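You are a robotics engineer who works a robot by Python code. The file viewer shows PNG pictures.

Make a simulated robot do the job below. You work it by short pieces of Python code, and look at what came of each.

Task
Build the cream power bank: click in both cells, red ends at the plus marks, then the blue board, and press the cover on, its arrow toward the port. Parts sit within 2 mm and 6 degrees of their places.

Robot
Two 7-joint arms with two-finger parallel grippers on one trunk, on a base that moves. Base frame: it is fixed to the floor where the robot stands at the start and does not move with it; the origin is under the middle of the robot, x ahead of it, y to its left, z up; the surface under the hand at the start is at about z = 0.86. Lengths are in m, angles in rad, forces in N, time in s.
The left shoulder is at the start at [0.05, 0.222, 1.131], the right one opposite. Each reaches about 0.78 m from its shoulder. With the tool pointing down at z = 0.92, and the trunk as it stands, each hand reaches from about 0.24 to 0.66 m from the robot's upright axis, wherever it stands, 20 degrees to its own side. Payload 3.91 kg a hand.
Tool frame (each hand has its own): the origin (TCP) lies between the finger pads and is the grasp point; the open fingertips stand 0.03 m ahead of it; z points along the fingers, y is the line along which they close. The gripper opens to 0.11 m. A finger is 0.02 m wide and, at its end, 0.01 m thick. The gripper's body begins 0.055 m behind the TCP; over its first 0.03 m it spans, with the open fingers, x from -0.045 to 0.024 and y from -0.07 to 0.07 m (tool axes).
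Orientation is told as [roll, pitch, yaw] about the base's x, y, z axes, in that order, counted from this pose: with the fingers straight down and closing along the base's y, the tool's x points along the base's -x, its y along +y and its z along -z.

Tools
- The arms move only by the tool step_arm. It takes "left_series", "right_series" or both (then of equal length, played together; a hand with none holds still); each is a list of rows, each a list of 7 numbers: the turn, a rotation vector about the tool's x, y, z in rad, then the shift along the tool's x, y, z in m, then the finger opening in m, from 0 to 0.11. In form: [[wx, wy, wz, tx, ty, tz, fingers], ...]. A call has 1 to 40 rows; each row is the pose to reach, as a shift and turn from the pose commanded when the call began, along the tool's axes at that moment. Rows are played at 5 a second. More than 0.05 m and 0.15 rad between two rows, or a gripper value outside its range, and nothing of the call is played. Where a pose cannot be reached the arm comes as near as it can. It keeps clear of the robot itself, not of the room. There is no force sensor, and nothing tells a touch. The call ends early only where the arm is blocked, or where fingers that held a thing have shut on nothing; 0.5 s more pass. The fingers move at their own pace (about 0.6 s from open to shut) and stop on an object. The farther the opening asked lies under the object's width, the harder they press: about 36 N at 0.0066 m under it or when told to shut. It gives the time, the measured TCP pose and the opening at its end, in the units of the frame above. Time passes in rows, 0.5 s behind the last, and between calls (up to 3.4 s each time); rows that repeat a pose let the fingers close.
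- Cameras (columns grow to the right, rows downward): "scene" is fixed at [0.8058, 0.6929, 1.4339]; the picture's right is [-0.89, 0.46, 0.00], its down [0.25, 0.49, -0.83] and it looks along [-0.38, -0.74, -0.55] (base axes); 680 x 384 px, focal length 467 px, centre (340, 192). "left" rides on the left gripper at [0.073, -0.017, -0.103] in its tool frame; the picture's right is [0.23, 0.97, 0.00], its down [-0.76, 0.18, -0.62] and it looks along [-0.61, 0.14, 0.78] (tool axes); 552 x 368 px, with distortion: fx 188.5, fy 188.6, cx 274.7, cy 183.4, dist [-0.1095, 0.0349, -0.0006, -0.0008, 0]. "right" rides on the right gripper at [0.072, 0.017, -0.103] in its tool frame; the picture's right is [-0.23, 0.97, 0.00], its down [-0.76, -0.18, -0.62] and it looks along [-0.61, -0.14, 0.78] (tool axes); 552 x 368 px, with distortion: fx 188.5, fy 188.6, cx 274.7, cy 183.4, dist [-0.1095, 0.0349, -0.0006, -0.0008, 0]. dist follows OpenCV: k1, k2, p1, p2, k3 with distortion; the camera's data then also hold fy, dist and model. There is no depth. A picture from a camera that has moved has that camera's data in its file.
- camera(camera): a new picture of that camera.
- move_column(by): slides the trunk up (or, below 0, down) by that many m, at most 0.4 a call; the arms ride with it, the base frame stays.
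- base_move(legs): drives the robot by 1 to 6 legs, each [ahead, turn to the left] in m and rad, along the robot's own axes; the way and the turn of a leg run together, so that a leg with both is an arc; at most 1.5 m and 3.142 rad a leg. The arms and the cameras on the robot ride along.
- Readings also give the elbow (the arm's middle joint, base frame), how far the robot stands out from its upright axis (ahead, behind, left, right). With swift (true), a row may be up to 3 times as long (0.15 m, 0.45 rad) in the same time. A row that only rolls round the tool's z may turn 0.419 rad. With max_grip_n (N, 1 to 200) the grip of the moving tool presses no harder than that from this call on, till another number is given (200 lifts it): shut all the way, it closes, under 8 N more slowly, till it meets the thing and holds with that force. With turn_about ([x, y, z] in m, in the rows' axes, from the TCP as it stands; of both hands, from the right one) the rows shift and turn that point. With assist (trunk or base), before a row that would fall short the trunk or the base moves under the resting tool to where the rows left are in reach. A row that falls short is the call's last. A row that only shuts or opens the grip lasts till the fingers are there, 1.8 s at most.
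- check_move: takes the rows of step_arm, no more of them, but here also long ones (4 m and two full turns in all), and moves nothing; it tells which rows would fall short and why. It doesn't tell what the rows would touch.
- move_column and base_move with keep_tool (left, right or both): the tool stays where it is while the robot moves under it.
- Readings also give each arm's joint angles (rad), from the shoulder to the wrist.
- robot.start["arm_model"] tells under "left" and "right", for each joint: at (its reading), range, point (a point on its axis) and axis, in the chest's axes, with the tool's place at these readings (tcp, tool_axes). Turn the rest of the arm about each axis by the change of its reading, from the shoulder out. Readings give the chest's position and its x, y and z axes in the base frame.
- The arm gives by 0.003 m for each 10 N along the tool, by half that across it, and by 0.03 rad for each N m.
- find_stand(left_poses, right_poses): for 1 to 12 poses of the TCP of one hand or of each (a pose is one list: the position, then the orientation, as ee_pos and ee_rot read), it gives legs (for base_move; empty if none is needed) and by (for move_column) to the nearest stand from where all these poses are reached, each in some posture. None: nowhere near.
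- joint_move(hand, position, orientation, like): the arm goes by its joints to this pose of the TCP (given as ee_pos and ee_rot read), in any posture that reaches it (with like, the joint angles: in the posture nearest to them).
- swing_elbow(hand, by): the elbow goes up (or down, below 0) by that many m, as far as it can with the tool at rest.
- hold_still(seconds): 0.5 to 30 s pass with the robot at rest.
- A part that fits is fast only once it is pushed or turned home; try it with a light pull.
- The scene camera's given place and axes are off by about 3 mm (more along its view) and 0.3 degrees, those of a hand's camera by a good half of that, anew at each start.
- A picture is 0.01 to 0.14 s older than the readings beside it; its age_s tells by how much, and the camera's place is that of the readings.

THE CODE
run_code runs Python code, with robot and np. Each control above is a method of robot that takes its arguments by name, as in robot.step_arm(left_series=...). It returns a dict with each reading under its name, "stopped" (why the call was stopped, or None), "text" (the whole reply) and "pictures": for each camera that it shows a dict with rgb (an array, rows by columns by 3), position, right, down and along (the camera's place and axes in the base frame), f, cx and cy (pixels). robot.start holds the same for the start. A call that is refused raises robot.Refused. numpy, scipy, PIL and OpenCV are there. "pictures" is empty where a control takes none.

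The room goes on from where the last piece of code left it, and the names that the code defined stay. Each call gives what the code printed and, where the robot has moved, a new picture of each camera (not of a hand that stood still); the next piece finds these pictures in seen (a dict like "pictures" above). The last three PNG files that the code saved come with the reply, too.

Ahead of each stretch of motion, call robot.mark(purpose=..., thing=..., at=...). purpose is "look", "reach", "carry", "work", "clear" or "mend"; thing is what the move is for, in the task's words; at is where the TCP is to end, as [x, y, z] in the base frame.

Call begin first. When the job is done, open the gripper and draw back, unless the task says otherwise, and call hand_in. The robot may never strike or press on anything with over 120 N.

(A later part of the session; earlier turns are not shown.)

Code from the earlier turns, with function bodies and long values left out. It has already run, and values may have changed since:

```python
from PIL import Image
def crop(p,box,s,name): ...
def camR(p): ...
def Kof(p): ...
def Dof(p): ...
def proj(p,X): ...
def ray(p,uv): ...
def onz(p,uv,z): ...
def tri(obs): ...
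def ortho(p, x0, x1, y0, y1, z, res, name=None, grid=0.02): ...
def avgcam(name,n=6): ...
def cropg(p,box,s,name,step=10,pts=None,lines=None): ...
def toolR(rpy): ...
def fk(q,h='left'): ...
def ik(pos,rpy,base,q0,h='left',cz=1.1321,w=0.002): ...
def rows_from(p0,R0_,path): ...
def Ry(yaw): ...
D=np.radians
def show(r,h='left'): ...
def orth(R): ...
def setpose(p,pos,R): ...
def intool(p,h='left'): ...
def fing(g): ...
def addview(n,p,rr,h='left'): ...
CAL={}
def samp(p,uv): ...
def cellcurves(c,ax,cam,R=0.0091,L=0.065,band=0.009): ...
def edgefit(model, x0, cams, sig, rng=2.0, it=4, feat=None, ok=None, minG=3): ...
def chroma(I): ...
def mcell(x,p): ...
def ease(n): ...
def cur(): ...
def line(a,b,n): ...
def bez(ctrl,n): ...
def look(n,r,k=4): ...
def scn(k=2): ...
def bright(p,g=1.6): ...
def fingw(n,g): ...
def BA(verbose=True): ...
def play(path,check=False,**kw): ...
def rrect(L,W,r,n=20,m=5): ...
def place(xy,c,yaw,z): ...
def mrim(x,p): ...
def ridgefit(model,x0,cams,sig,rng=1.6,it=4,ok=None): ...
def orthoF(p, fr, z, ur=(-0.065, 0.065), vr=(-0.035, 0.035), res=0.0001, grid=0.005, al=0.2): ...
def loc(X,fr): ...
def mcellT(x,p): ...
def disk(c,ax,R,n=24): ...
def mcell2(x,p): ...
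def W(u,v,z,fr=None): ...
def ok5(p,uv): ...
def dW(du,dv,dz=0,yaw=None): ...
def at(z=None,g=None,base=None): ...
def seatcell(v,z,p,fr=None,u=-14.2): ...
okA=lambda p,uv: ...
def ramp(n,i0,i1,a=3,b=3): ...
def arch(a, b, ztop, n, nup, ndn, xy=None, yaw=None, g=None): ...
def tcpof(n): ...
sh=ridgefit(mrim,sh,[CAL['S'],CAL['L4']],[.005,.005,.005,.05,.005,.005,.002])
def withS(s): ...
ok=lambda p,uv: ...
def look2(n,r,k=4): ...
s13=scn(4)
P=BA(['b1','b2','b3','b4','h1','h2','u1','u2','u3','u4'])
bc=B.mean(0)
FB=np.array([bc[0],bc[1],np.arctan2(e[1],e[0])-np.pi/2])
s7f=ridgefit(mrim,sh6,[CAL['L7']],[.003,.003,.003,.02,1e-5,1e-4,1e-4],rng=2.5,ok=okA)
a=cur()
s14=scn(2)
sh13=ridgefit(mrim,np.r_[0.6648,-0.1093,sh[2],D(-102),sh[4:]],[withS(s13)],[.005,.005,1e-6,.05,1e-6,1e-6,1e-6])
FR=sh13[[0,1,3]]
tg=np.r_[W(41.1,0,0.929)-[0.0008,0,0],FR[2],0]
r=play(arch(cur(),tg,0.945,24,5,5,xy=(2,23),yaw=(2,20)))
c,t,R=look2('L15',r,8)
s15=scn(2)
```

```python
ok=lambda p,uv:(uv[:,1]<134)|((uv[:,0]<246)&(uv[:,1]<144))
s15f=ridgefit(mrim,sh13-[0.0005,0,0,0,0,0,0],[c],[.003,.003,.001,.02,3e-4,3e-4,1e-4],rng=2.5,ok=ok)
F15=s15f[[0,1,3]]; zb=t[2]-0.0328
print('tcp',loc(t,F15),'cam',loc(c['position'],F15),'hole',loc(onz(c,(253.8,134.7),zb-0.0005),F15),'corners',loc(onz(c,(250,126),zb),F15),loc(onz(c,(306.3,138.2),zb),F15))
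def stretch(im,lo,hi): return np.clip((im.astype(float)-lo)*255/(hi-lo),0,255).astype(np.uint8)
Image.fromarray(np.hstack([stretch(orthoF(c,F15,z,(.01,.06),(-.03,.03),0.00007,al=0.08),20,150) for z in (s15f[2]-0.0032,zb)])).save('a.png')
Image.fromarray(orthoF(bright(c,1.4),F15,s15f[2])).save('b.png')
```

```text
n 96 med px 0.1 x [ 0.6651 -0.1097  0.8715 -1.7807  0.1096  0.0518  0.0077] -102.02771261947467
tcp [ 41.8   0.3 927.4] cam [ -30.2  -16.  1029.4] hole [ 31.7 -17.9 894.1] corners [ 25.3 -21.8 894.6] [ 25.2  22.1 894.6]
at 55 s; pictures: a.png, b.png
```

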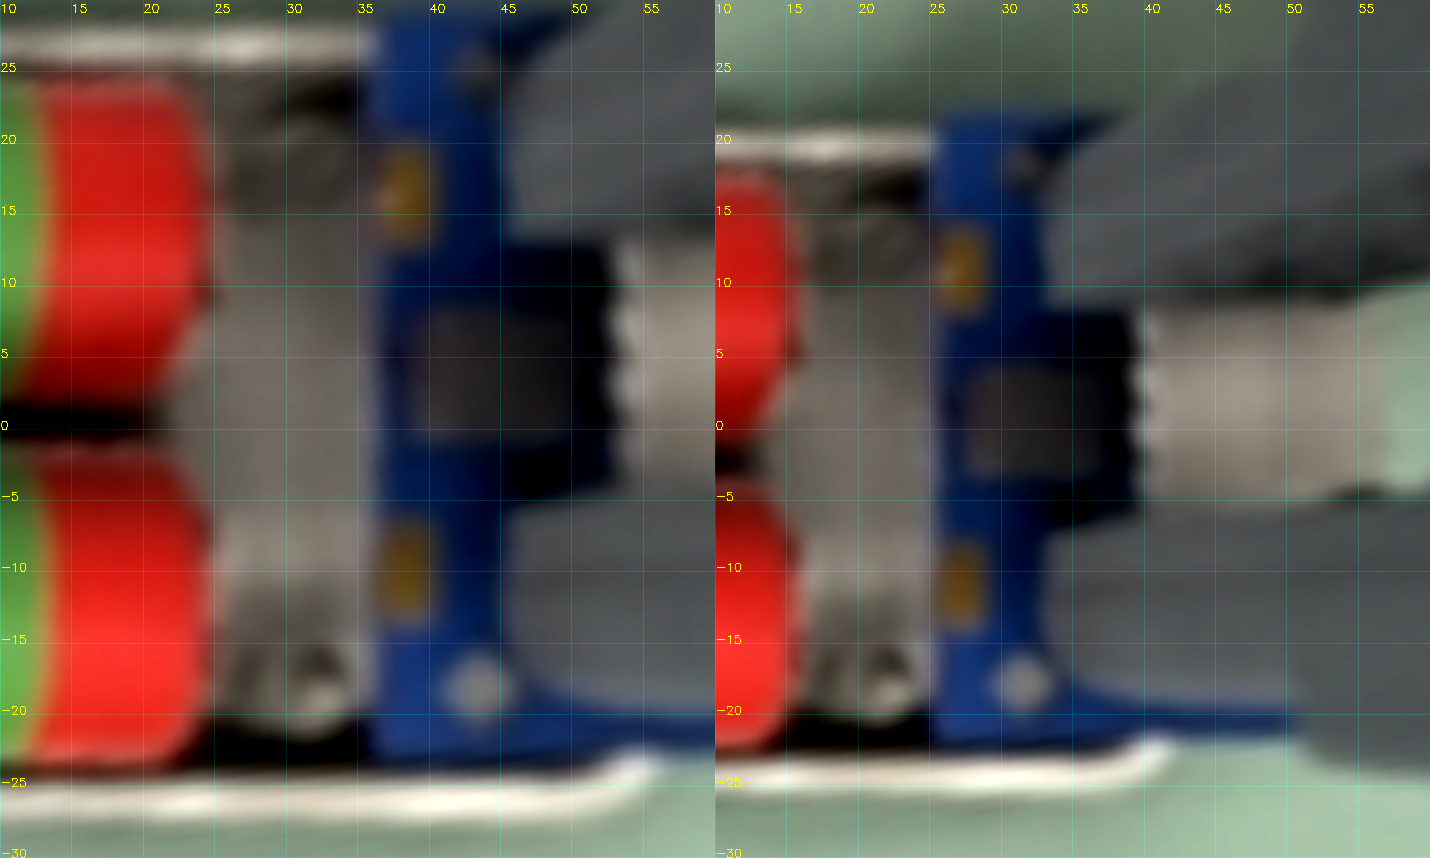

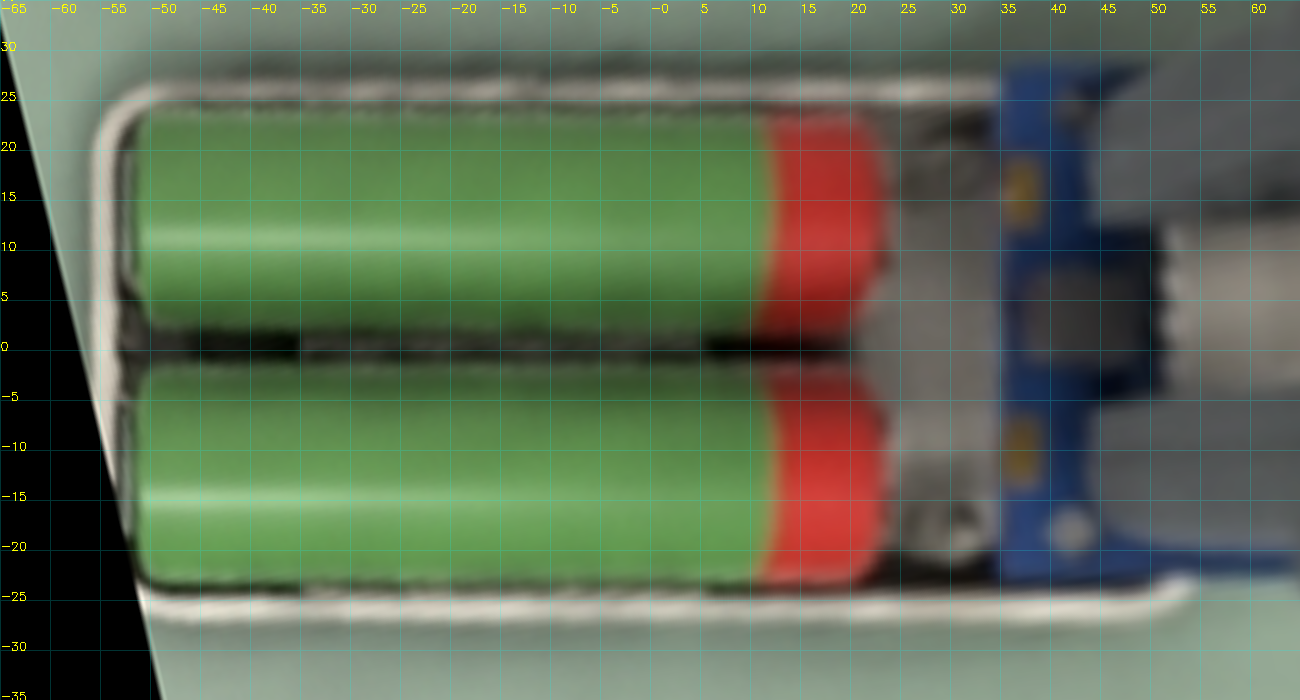

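```python
a=cur(); tg=a+dW(-0.6,-0.1); tg[2]=0.9102
r=play(line(a,tg,5))
c,t,R=look2('L16',r,6)
def bandcurves(x,p):
    fr=x[[0,1,3]]; out=[]
    for v in (12.2,-12.2):
        cv=mcell2(np.r_[W(x[7]*1000,v,x[2]+0.001,fr),fr[2],.0105,.0695,.01,0,0.008],p); out.append(cv[4])
    return out
xb=edgefit(bandcurves,np.r_[s15f,-0.0148],[CAL['L15']],[1e-6]*7+[.003],feat=chroma)
def shellfit(c,x0,ok):
    x=ridgefit(mrim,x0,[c],[.003,.003,.001,.02,1e-5,1e-4,1e-5],rng=2.5,ok=ok)
    y=edgefit(bandcurves,np.r_[x,xb[7]],[c],[1e-6]*7+[.003],feat=chroma,rng=3)
    x[:2]+=(y[7]-xb[7])*np.array([np.cos(x[3]),np.sin(x[3])]); return x
s16f=shellfit(c,s15f,lambda p,uv:(uv[:,1]<150))
F16=s16f[[0,1,3]]; zb=t[2]-0.0328
print('rim',s16f[2],'tcp',loc(t,F16),'hole',loc(onz(c,(253.8,134.7),zb-0.0005),F16),'corners',loc(onz(c,(250,126),zb),F16),loc(onz(c,(306.3,138.2),zb),F16))
Image.fromarray(np.hstack([stretch(orthoF(c,F16,z,(.01,.06),(-.03,.03),0.00007,al=0.08),20,150) for z in (s16f[2],zb)])).save('a.png')
```

```text
t 56.8 stopped None pos [0.657, -0.148, 0.9088] rot [0.002, 0.003, -1.785] gap 0.0141 q [1.562, 0.37, -1.635, 1.187, 1.585, -1.508, -0.536] chest [0.1127, -0.0234, 1.1219] base [0.1125, -0.0269, -0.435]
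   cmd [ 0.6566 -0.1485  0.9102] -1.7831 err mm [ 0.4  0.5 -1.4]
n 22 med px 0.19 x [ 0.6651 -0.1097  0.8715 -1.7807  0.1096  0.0518  0.0077 -0.0154]
n 95 med px 0.1 x [ 0.666  -0.1089  0.8716 -1.7813  0.1096  0.0518  0.0077] -102.05891556869354
n 22 med px 0.21 x [ 0.666  -0.1089  0.8716 -1.7813  0.1096  0.0518  0.0077 -0.0152]
rim 0.8715756925703896 tcp [ 39.9  -0.7 908.8] hole [ 29.9 -18.9 875.5] corners [ 23.4 -22.8 876. ] [ 23.3  21.1 876. ]
at 57 s; pictures: scene, left, a.png
```

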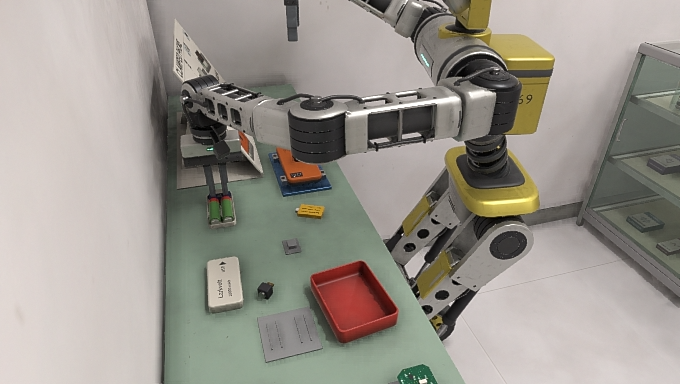

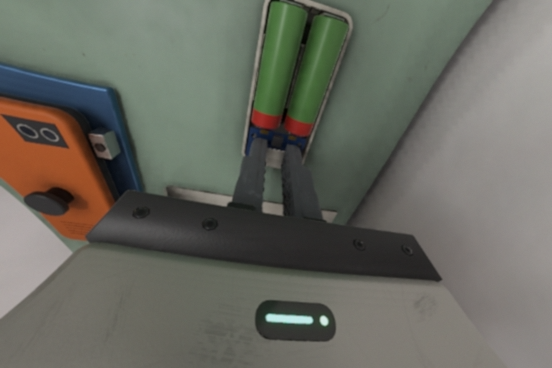

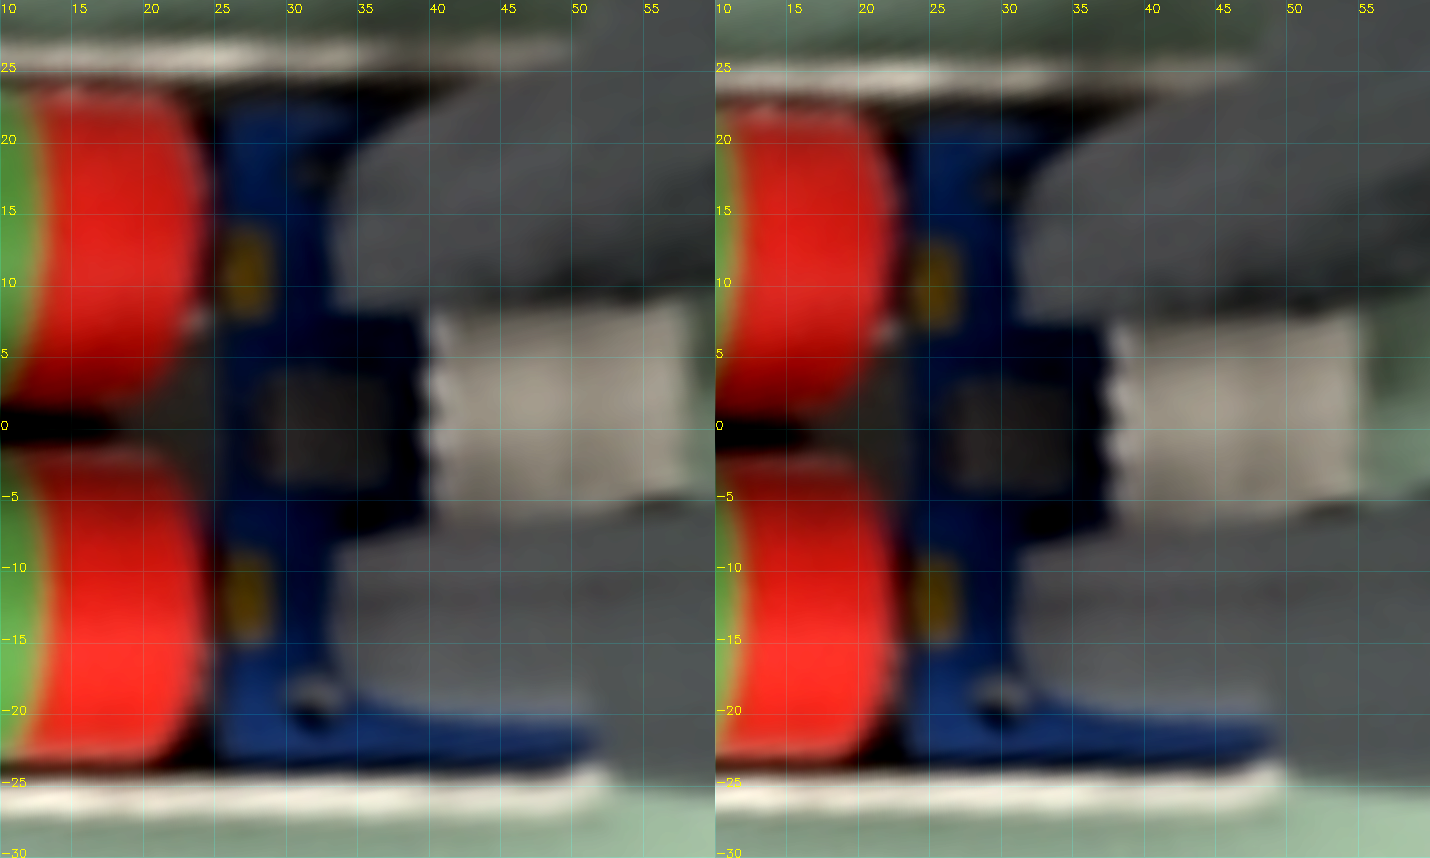

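```python
b=cur()+dW(1.1,0.8)
r=play([at(z,None,b) for z in (0.9098,0.9085,0.9065,0.9047,0.9035)])
c,t,R=look2('L17',r,4)
s17f=shellfit(c,s16f,lambda p,uv:(uv[:,1]<150))
F17=s17f[[0,1,3]]; zb=t[2]-0.0328
print('rim',s17f[2],'tcp',loc(t,F17),'hole',loc(onz(c,(253.8,134.7),zb-0.0005),F17),'corners',loc(onz(c,(250,126),zb),F17),loc(onz(c,(306.3,138.2),zb),F17))
Image.fromarray(np.hstack([stretch(orthoF(c,F17,z,(.01,.06),(-.03,.03),0.00007,al=0.08),10,140) for z in (s17f[2],zb)])).save('a.png')
Image.fromarray(np.hstack([cropg(bright(CAL[n],1.8),(235,110,315,180),10,None) for n in ('L16','L17')])).save('b.png')
```

```text
t 58.1 stopped None pos [0.6567, -0.1495, 0.9039] rot [0.003, -0.002, -1.785] gap 0.0141 q [1.552, 0.361, -1.635, 1.173, 1.581, -1.497, -0.541] chest [0.1124, -0.0234, 1.1219] base [0.1125, -0.0269, -0.435]
   cmd [ 0.6571 -0.1497  0.9035] -1.7831 err mm [-0.4  0.2  0.4]
n 89 med px 0.1 x [ 0.665  -0.1091  0.8712 -1.784   0.1096  0.0518  0.0077] -102.21674266298542
n 22 med px 0.15 x [ 0.665  -0.1091  0.8712 -1.784   0.1096  0.0518  0.0077 -0.015 ]
rim 0.8712219866552426 tcp [ 40.9   0.4 903.9] hole [ 31.  -17.8 870.6] corners [ 24.5 -21.7 871.1] [ 24.4  22.2 871.1]
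at 58 s; pictures: scene, left, a.png, b.png
```

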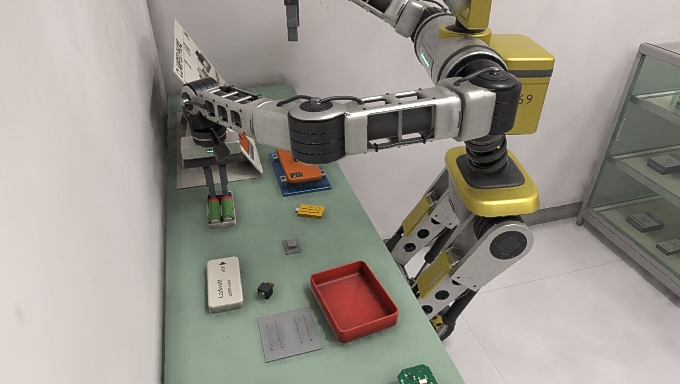

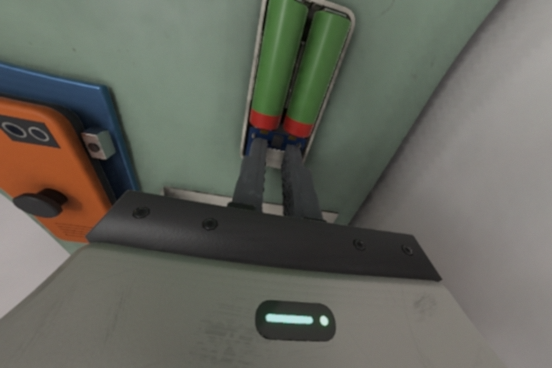

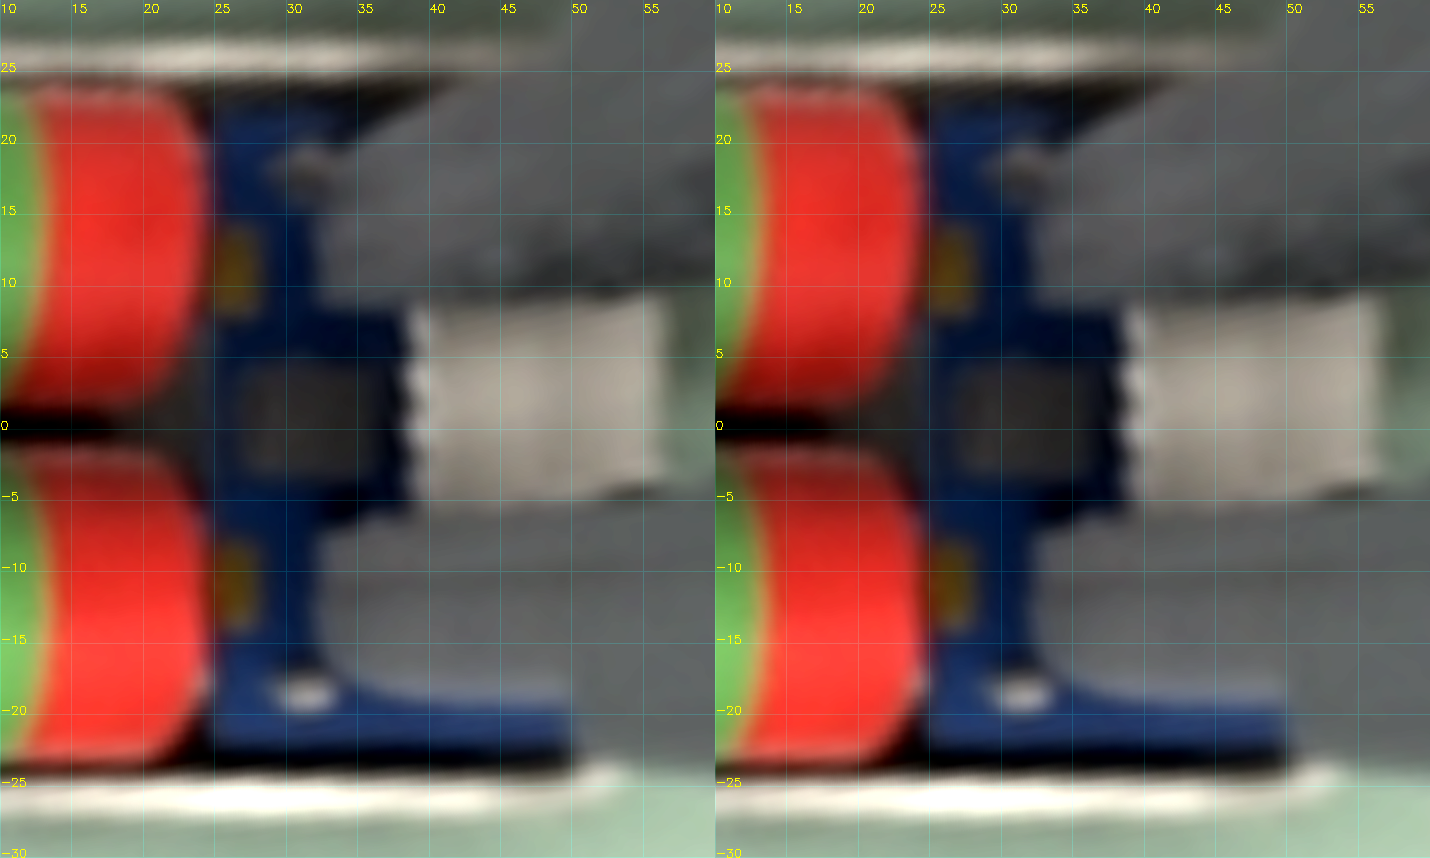

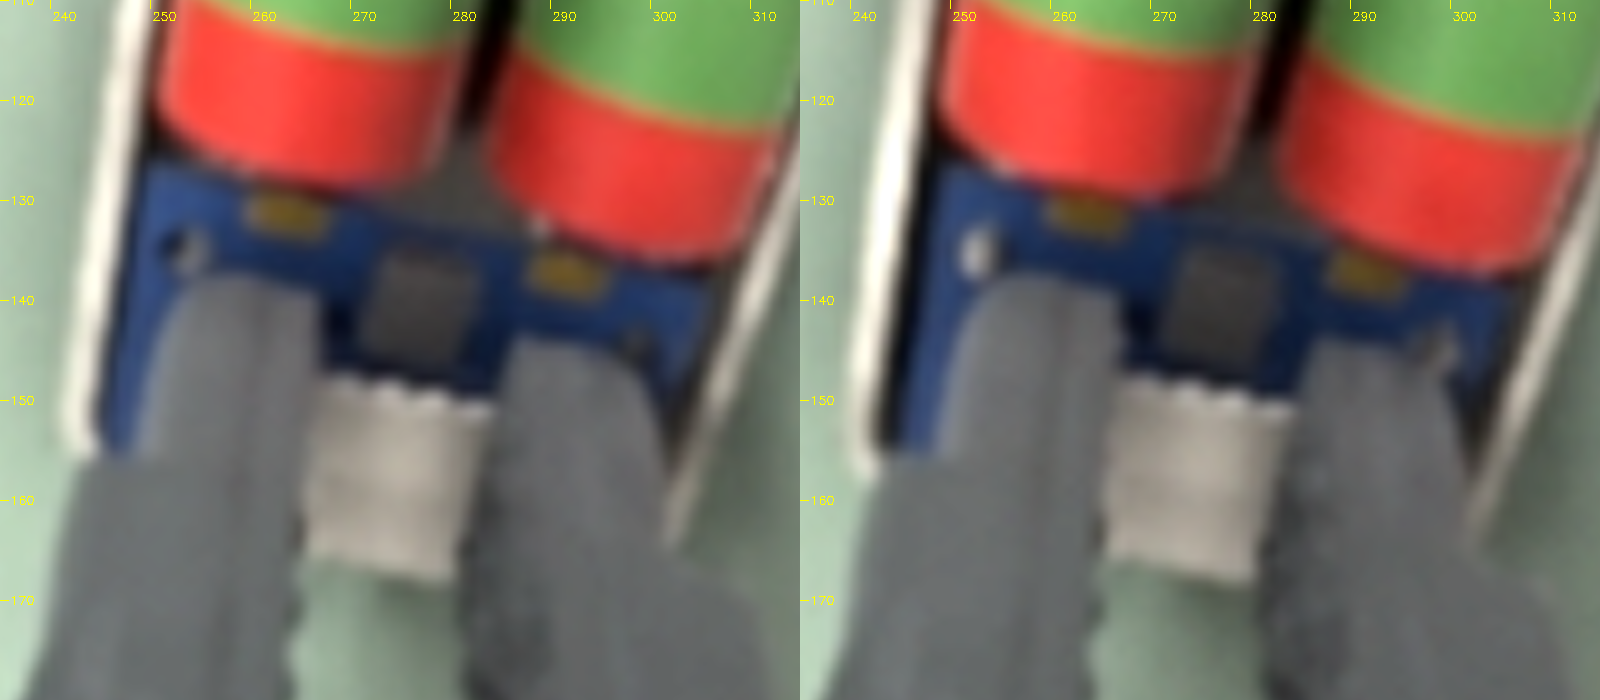

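```python
robot.mark(purpose='work',thing='blue board',at=[0.657,-0.1497,0.903])
r=play([at(z) for z in (0.901,0.8985,0.8975,0.9,0.9028)])
def boardcheck(n,r,x0):
    c,t,R=look2(n,r,4)
    s=shellfit(c,x0,lambda p,uv:(uv[:,1]<150)); F=s[[0,1,3]]; zb=t[2]-0.0328
    print('rim',s[2],'tcp',loc(t,F),'board top - rim',round((zb-s[2])*1000,2),'hole',loc(onz(c,(253.8,134.7),zb-0.0005),F))
    return s
s18f=boardcheck('L18',r,s17f); s18=scn(2)
Image.fromarray(np.hstack([cropg(bright(CAL[n],1.8),(235,110,315,180),10,None) for n in ('L17','L18')])).save('b.png')
```

```text
t 59.3 stopped None pos [0.6569, -0.1495, 0.9037] rot [0.003, -0.002, -1.785] gap 0.0141 q [1.55, 0.361, -1.634, 1.173, 1.578, -1.499, -0.541] chest [0.1122, -0.0233, 1.1218] base [0.1125, -0.0269, -0.435]
   cmd [ 0.6571 -0.1497  0.9028] -1.7831 err mm [-0.2  0.2  0.9]
n 90 med px 0.1 x [ 0.6652 -0.1093  0.8713 -1.7839  0.1096  0.0518  0.0077] -102.20932119295432
n 22 med px 0.21 x [ 0.6652 -0.1093  0.8713 -1.7839  0.1096  0.0518  0.0077 -0.015 ]
rim 0.8712520812210798 tcp [ 40.7   0.4 903.7] board top - rim -0.35 hole [ 30.8 -17.8 870.4]
at 59 s; pictures: scene, b.png
```

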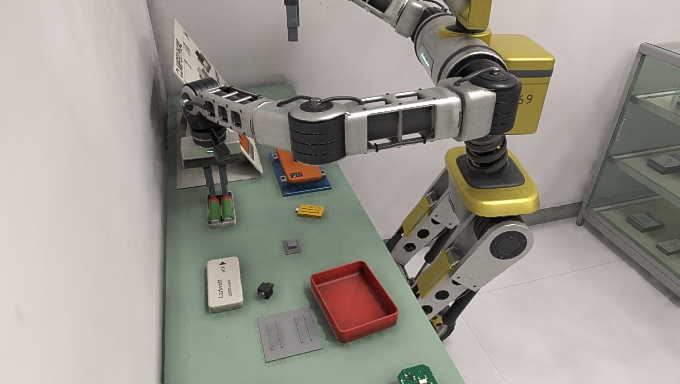

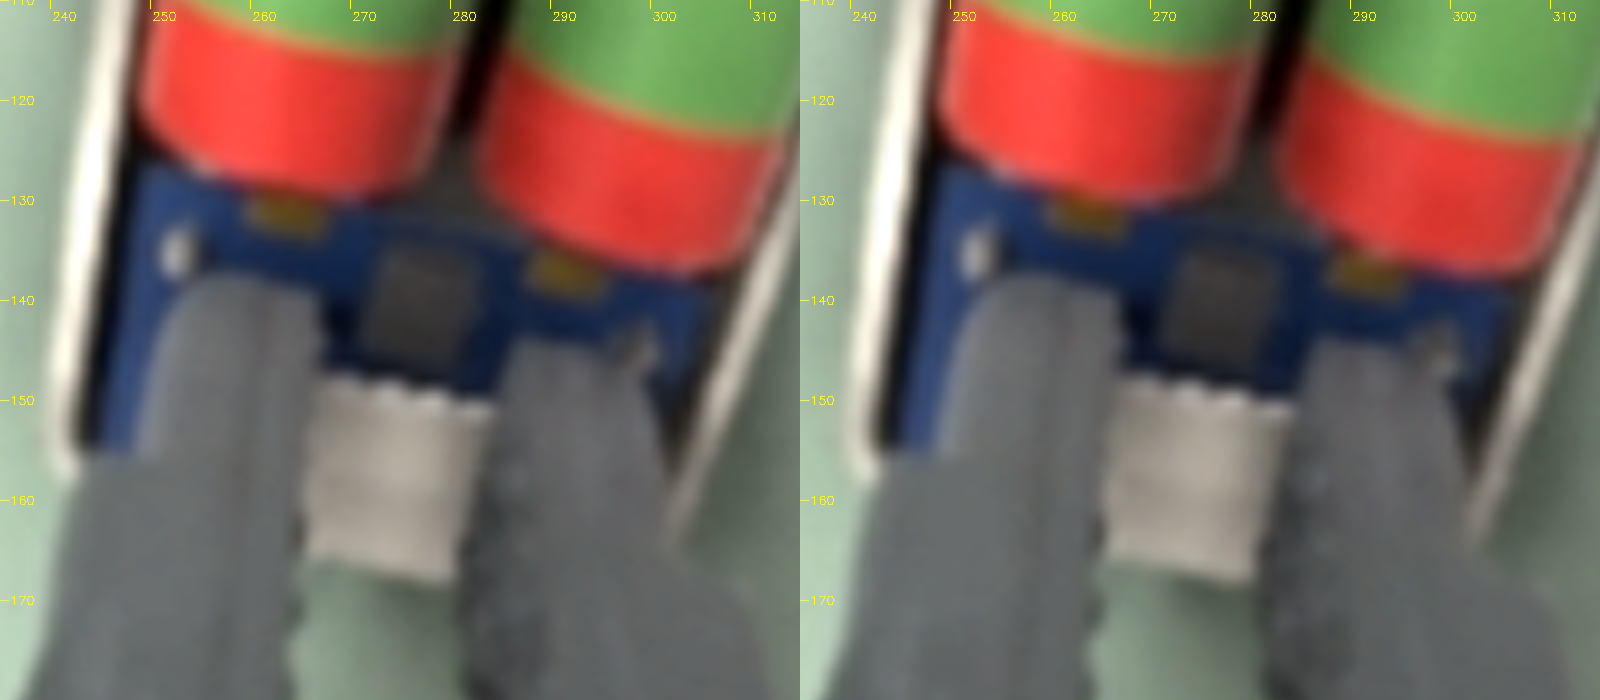

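```python
r=play([at(z) for z in (0.905,0.9068,0.9075)])
s19f=boardcheck('L19',r,s18f); s19=scn(2)
Image.fromarray(np.hstack([cropg(bright(CAL[n],1.8),(235,110,315,180),10,None) for n in ('L18','L19')])).save('b.png')
Image.fromarray(np.hstack([cropg(s,(195,175,245,237),14,None,10) for s in (s18,s19)])).save('a.png')
Image.fromarray(np.hstack([cropg(bright(CAL[n],1.5),(225,0,365,180),5,None) for n in ('L18','L19')])).save('c.png')
```

```text
t 60.3 stopped None pos [0.6569, -0.1502, 0.9071] rot [0.001, -0.004, -1.785] gap 0.0141 q [1.553, 0.363, -1.627, 1.176, 1.581, -1.504, -0.541] chest [0.1128, -0.0235, 1.1218] base [0.1125, -0.0269, -0.435]
   cmd [ 0.6571 -0.1497  0.9075] -1.7831 err mm [-0.2 -0.5 -0.4]
n 90 med px 0.1 x [ 0.6651 -0.1101  0.8745 -1.7838  0.1096  0.0518  0.0077] -102.20683489901387
n 22 med px 0.21 x [ 0.6651 -0.1101  0.8745 -1.7838  0.1096  0.0518  0.0077 -0.015 ]
rim 0.8744588778630524 tcp [ 40.6   0.4 907.1] board top - rim -0.16 hole [ 30.8 -17.9 873.8]
at 60 s; pictures: scene, left, b.png, a.png, c.png
```

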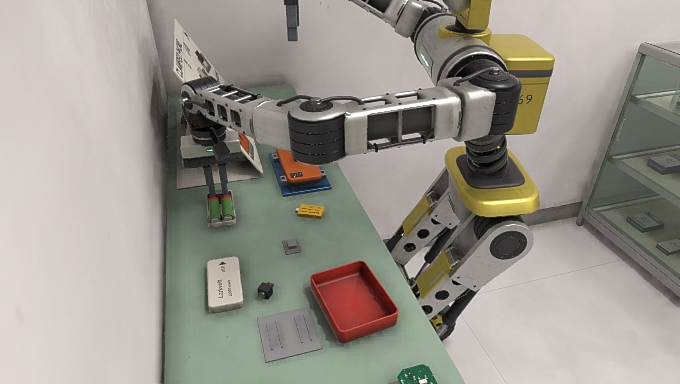

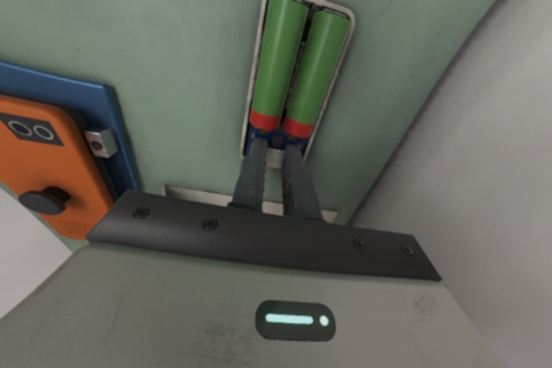

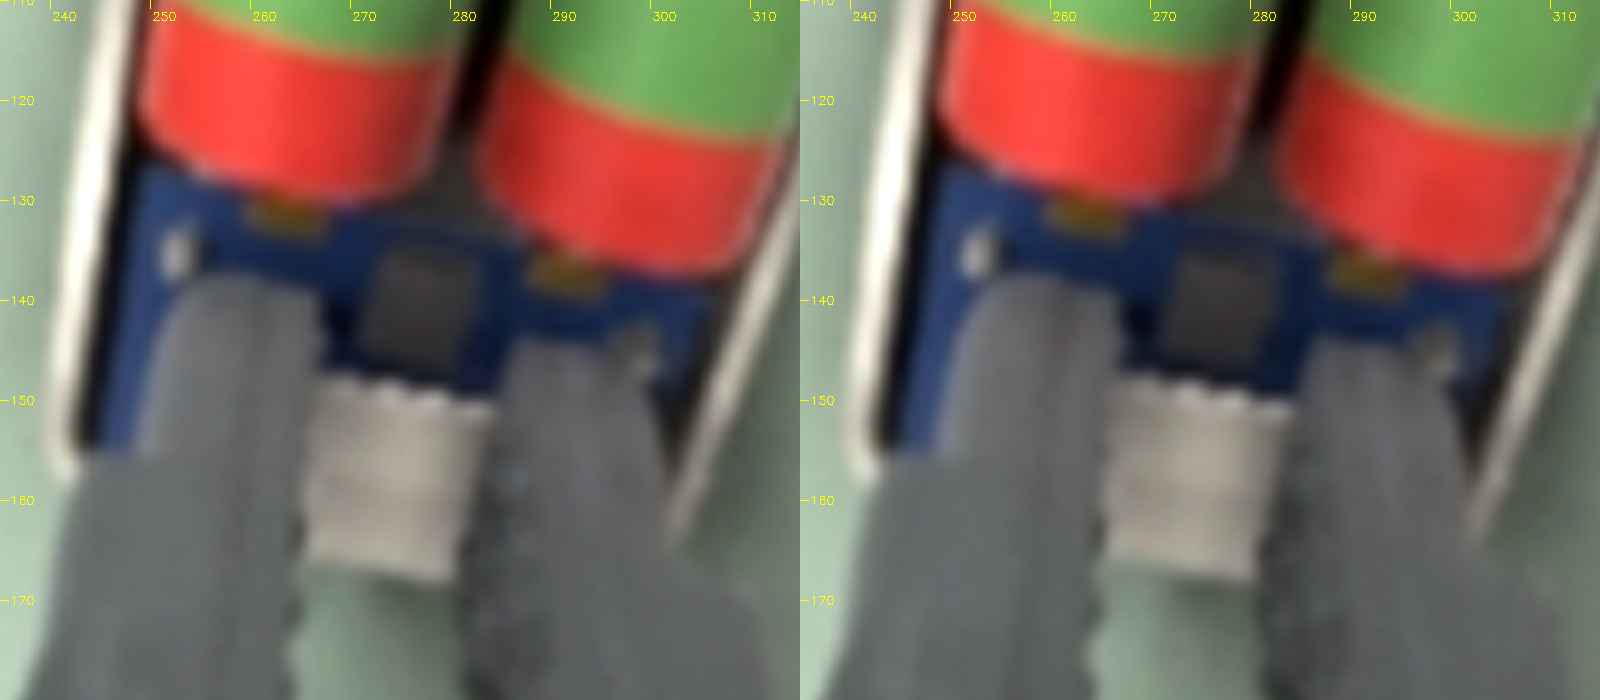

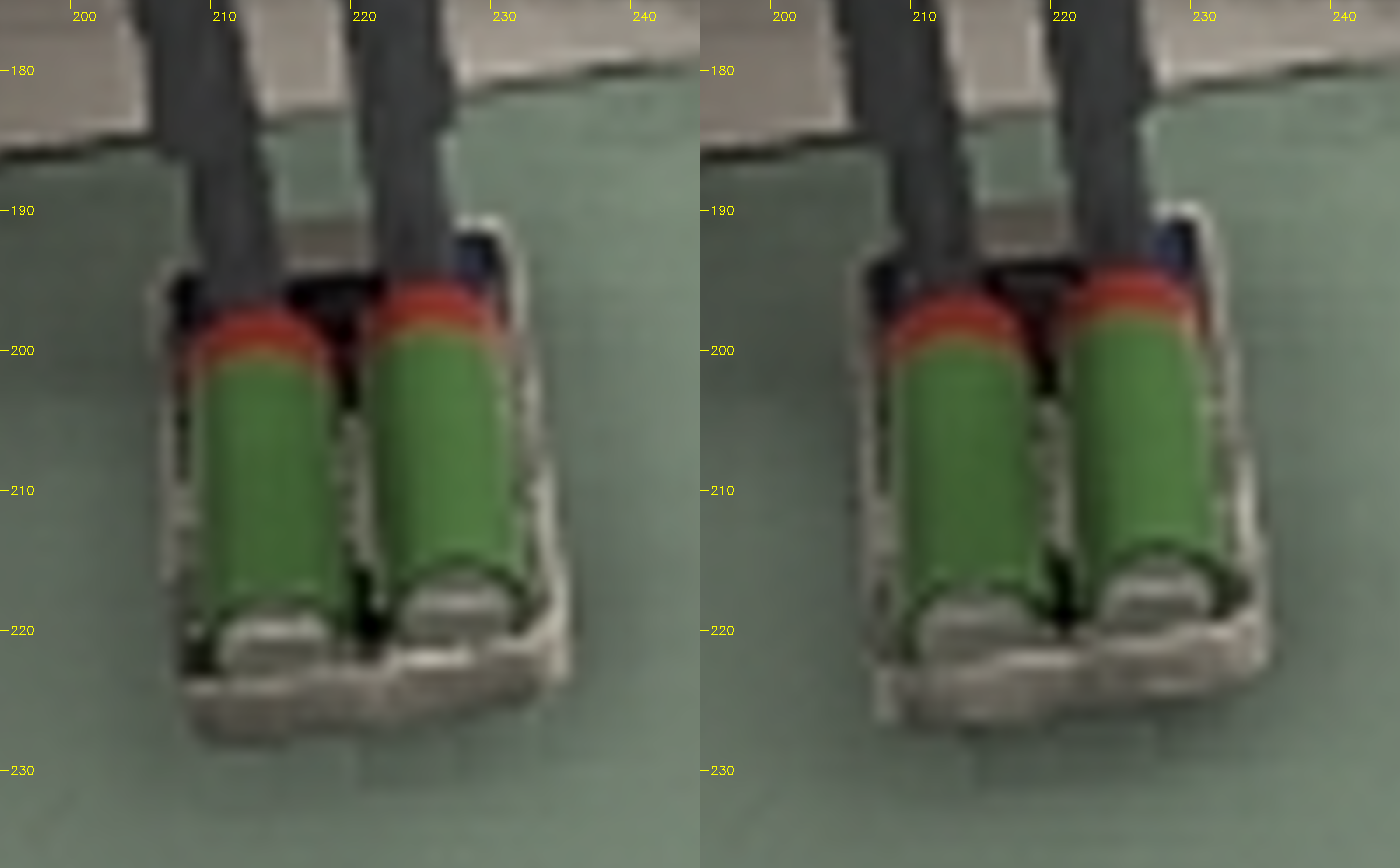

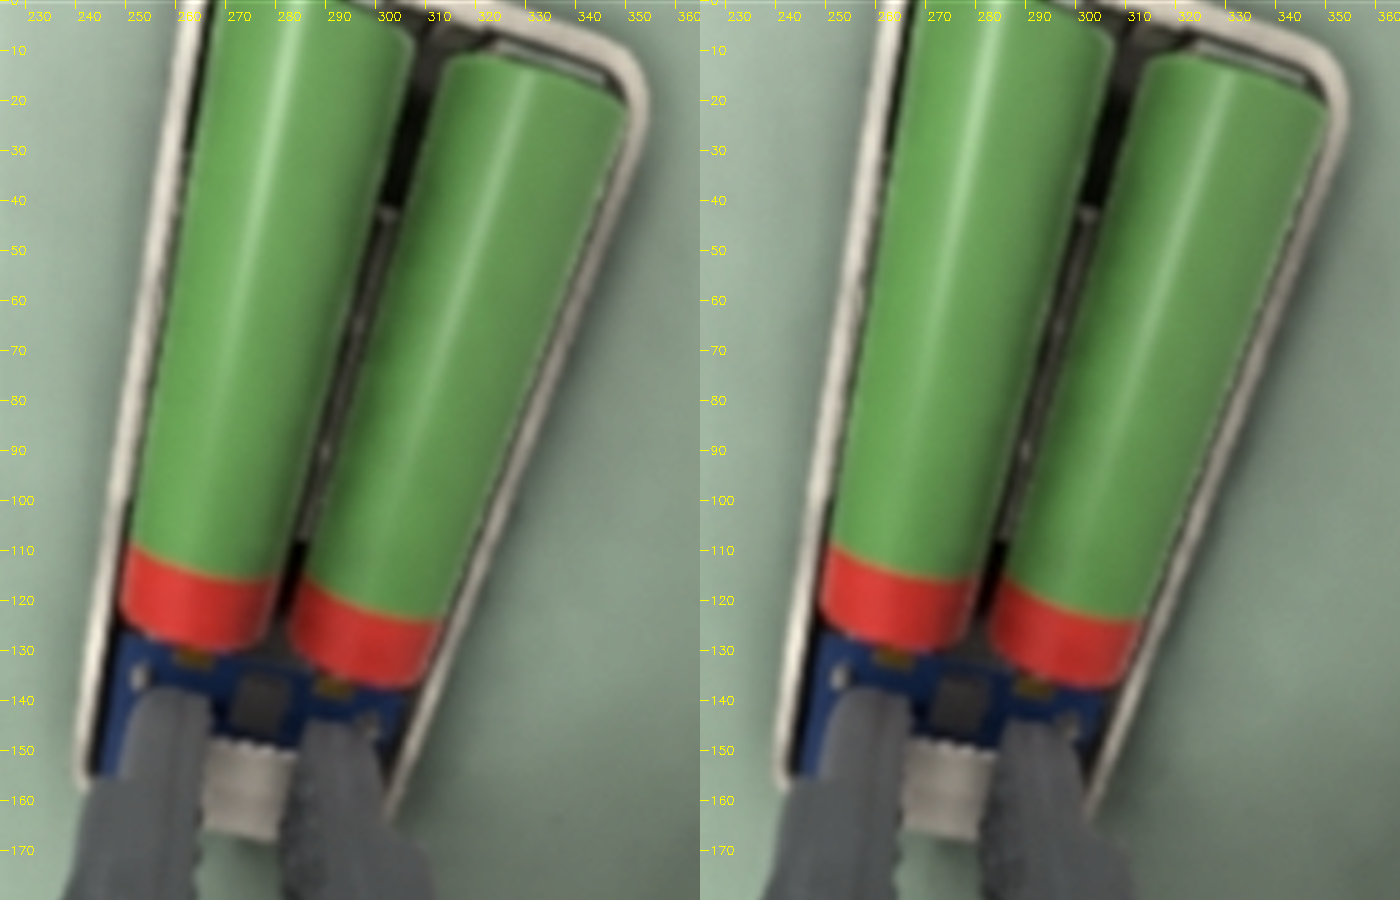

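```python
def fitcell(n,s,v,okk=None):
    F=s[[0,1,3]]; c=CAL[n]
    x=edgefit(mcellT,np.r_[W(-15,v,s[2]+0.001,F),F[2],.0103,.069,.01,0],[c],[.003,.003,.003,.03,1e-3,1e-6,1e-3,1e-6],feat=chroma,ok=okk)
    print('   ',n,loc(x[:3],F),'dz',round(1000*(x[2]-s[2]),2),'yaw',round(np.degrees(x[3]-F[2]),2)); return x
for n,s in (('L15',s15f),('L16',s16f),('L19',s19f)):
    for v in (12.2,-12.2): fitcell(n,s,v)
s8f=ridgefit(mrim,s7f+[0,-0.005,0,0,0,0,0],[CAL['L8']],[.003,.003,.003,.02,1e-5,1e-4,1e-4],rng=2.5,ok=okA)
Image.fromarray(np.vstack([orthoF(bright(CAL[n],1.5),s[[0,1,3]],s[2],(-.062,.03),(-.03,.03),0.00008) for n,s in (('L7',s7f),('L8',s8f))])).save('a.png')
```

```text
n 83 med px 0.22 x [ 0.6806 -0.0973  0.8728 -1.7929  0.0104  0.069   0.0099 -0.    ]
    L15 [-15.4  12.6 872.8] dz 1.26 yaw -0.7
n 79 med px 0.18 x [ 0.6562 -0.0921  0.8733 -1.7799  0.0106  0.069   0.01   -0.    ]
    L15 [-15.4 -12.4 873.3] dz 1.78 yaw 0.05
n 83 med px 0.27 x [ 0.6813 -0.0966  0.8732 -1.796   0.0104  0.069   0.01   -0.    ]
    L16 [-15.4  12.4 873.2] dz 1.66 yaw -0.85
n 78 med px 0.21 x [ 0.6571 -0.0916  0.8731 -1.7817  0.0107  0.069   0.01   -0.    ]
    L16 [-15.3 -12.3 873.1] dz 1.56 yaw -0.02
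n 83 med px 0.18 x [ 0.6805 -0.0979  0.8763 -1.7931  0.0104  0.069   0.01   -0.    ]
    L19 [-15.5  12.5 876.3] dz 1.85 yaw -0.53
n 76 med px 0.18 x [ 0.6562 -0.0929  0.8762 -1.7814  0.0107  0.069   0.0101 -0.    ]
    L19 [-15.3 -12.4 876.2] dz 1.72 yaw 0.14
n 87 med px 0.1 x [ 0.6632 -0.1321  0.8722 -1.781   0.1098  0.0516  0.0075] -102.04299326700254
at 60 s; pictures: a.png
```

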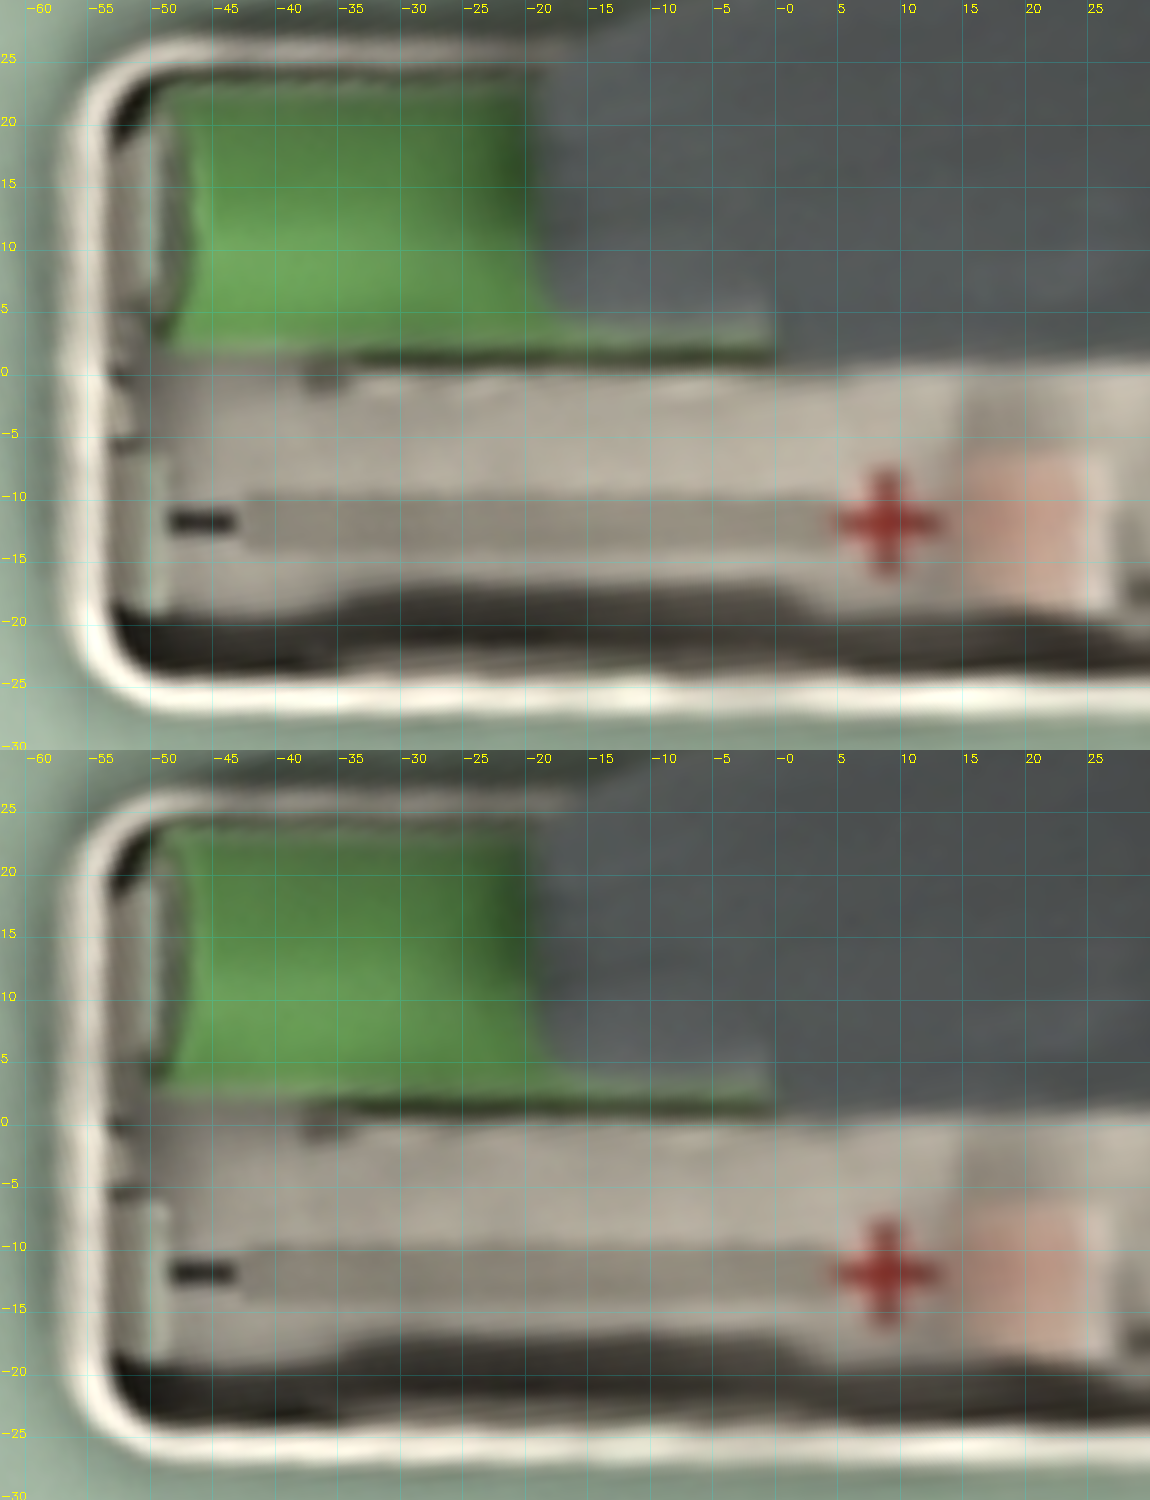

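```python
robot.mark(purpose='clear',thing='blue board',at=[0.657,-0.15,0.92])
r=play([at(0.9055),at(0.9036),at(0.9036,0.02)])
FR=np.array([0.6653,-0.1095,s19f[3]])
tg=np.r_[W(-15.8,16.5,0.9085),FR[2]+np.pi/2,0.078]
robot.mark(purpose='reach',thing='first cell',at=[float(v) for v in tg[:3]])
r=play(arch(cur(),tg,0.924,18,3,4,xy=(2,11),yaw=(2,15),g=(4,8)))
c,t,R=look2('L20',r,4); s20=scn(2)
cropg(bright(c,1.5),(175,75,345,200),8,'a.png',10)
cropg(s20,(185,170,255,237),14,'b.png',10)
```

```text
t 61.2 stopped None pos [0.6566, -0.1495, 0.9033] rot [0.003, -0.005, -1.785] gap 0.0198 q [1.546, 0.367, -1.628, 1.18, 1.576, -1.497, -0.541] chest [0.1127, -0.0234, 1.1219] base [0.1125, -0.0269, -0.435]
   cmd [ 0.6571 -0.1497  0.9036] -1.7831 err mm [-0.5  0.2 -0.3]
t 65.3 stopped None pos [0.6856, -0.0981, 0.9076] rot [-0.003, 0.004, -0.217] gap 0.078 q [1.564, 0.499, -1.635, 1.213, 1.592, -1.503, 0.93] chest [0.1126, -0.0243, 1.1217] base [0.1125, -0.0269, -0.435]
   cmd [ 0.6848 -0.0975  0.9085] -0.213 err mm [ 0.8 -0.6 -0.9]
at 65 s; pictures: scene, left, a.png, b.png
```

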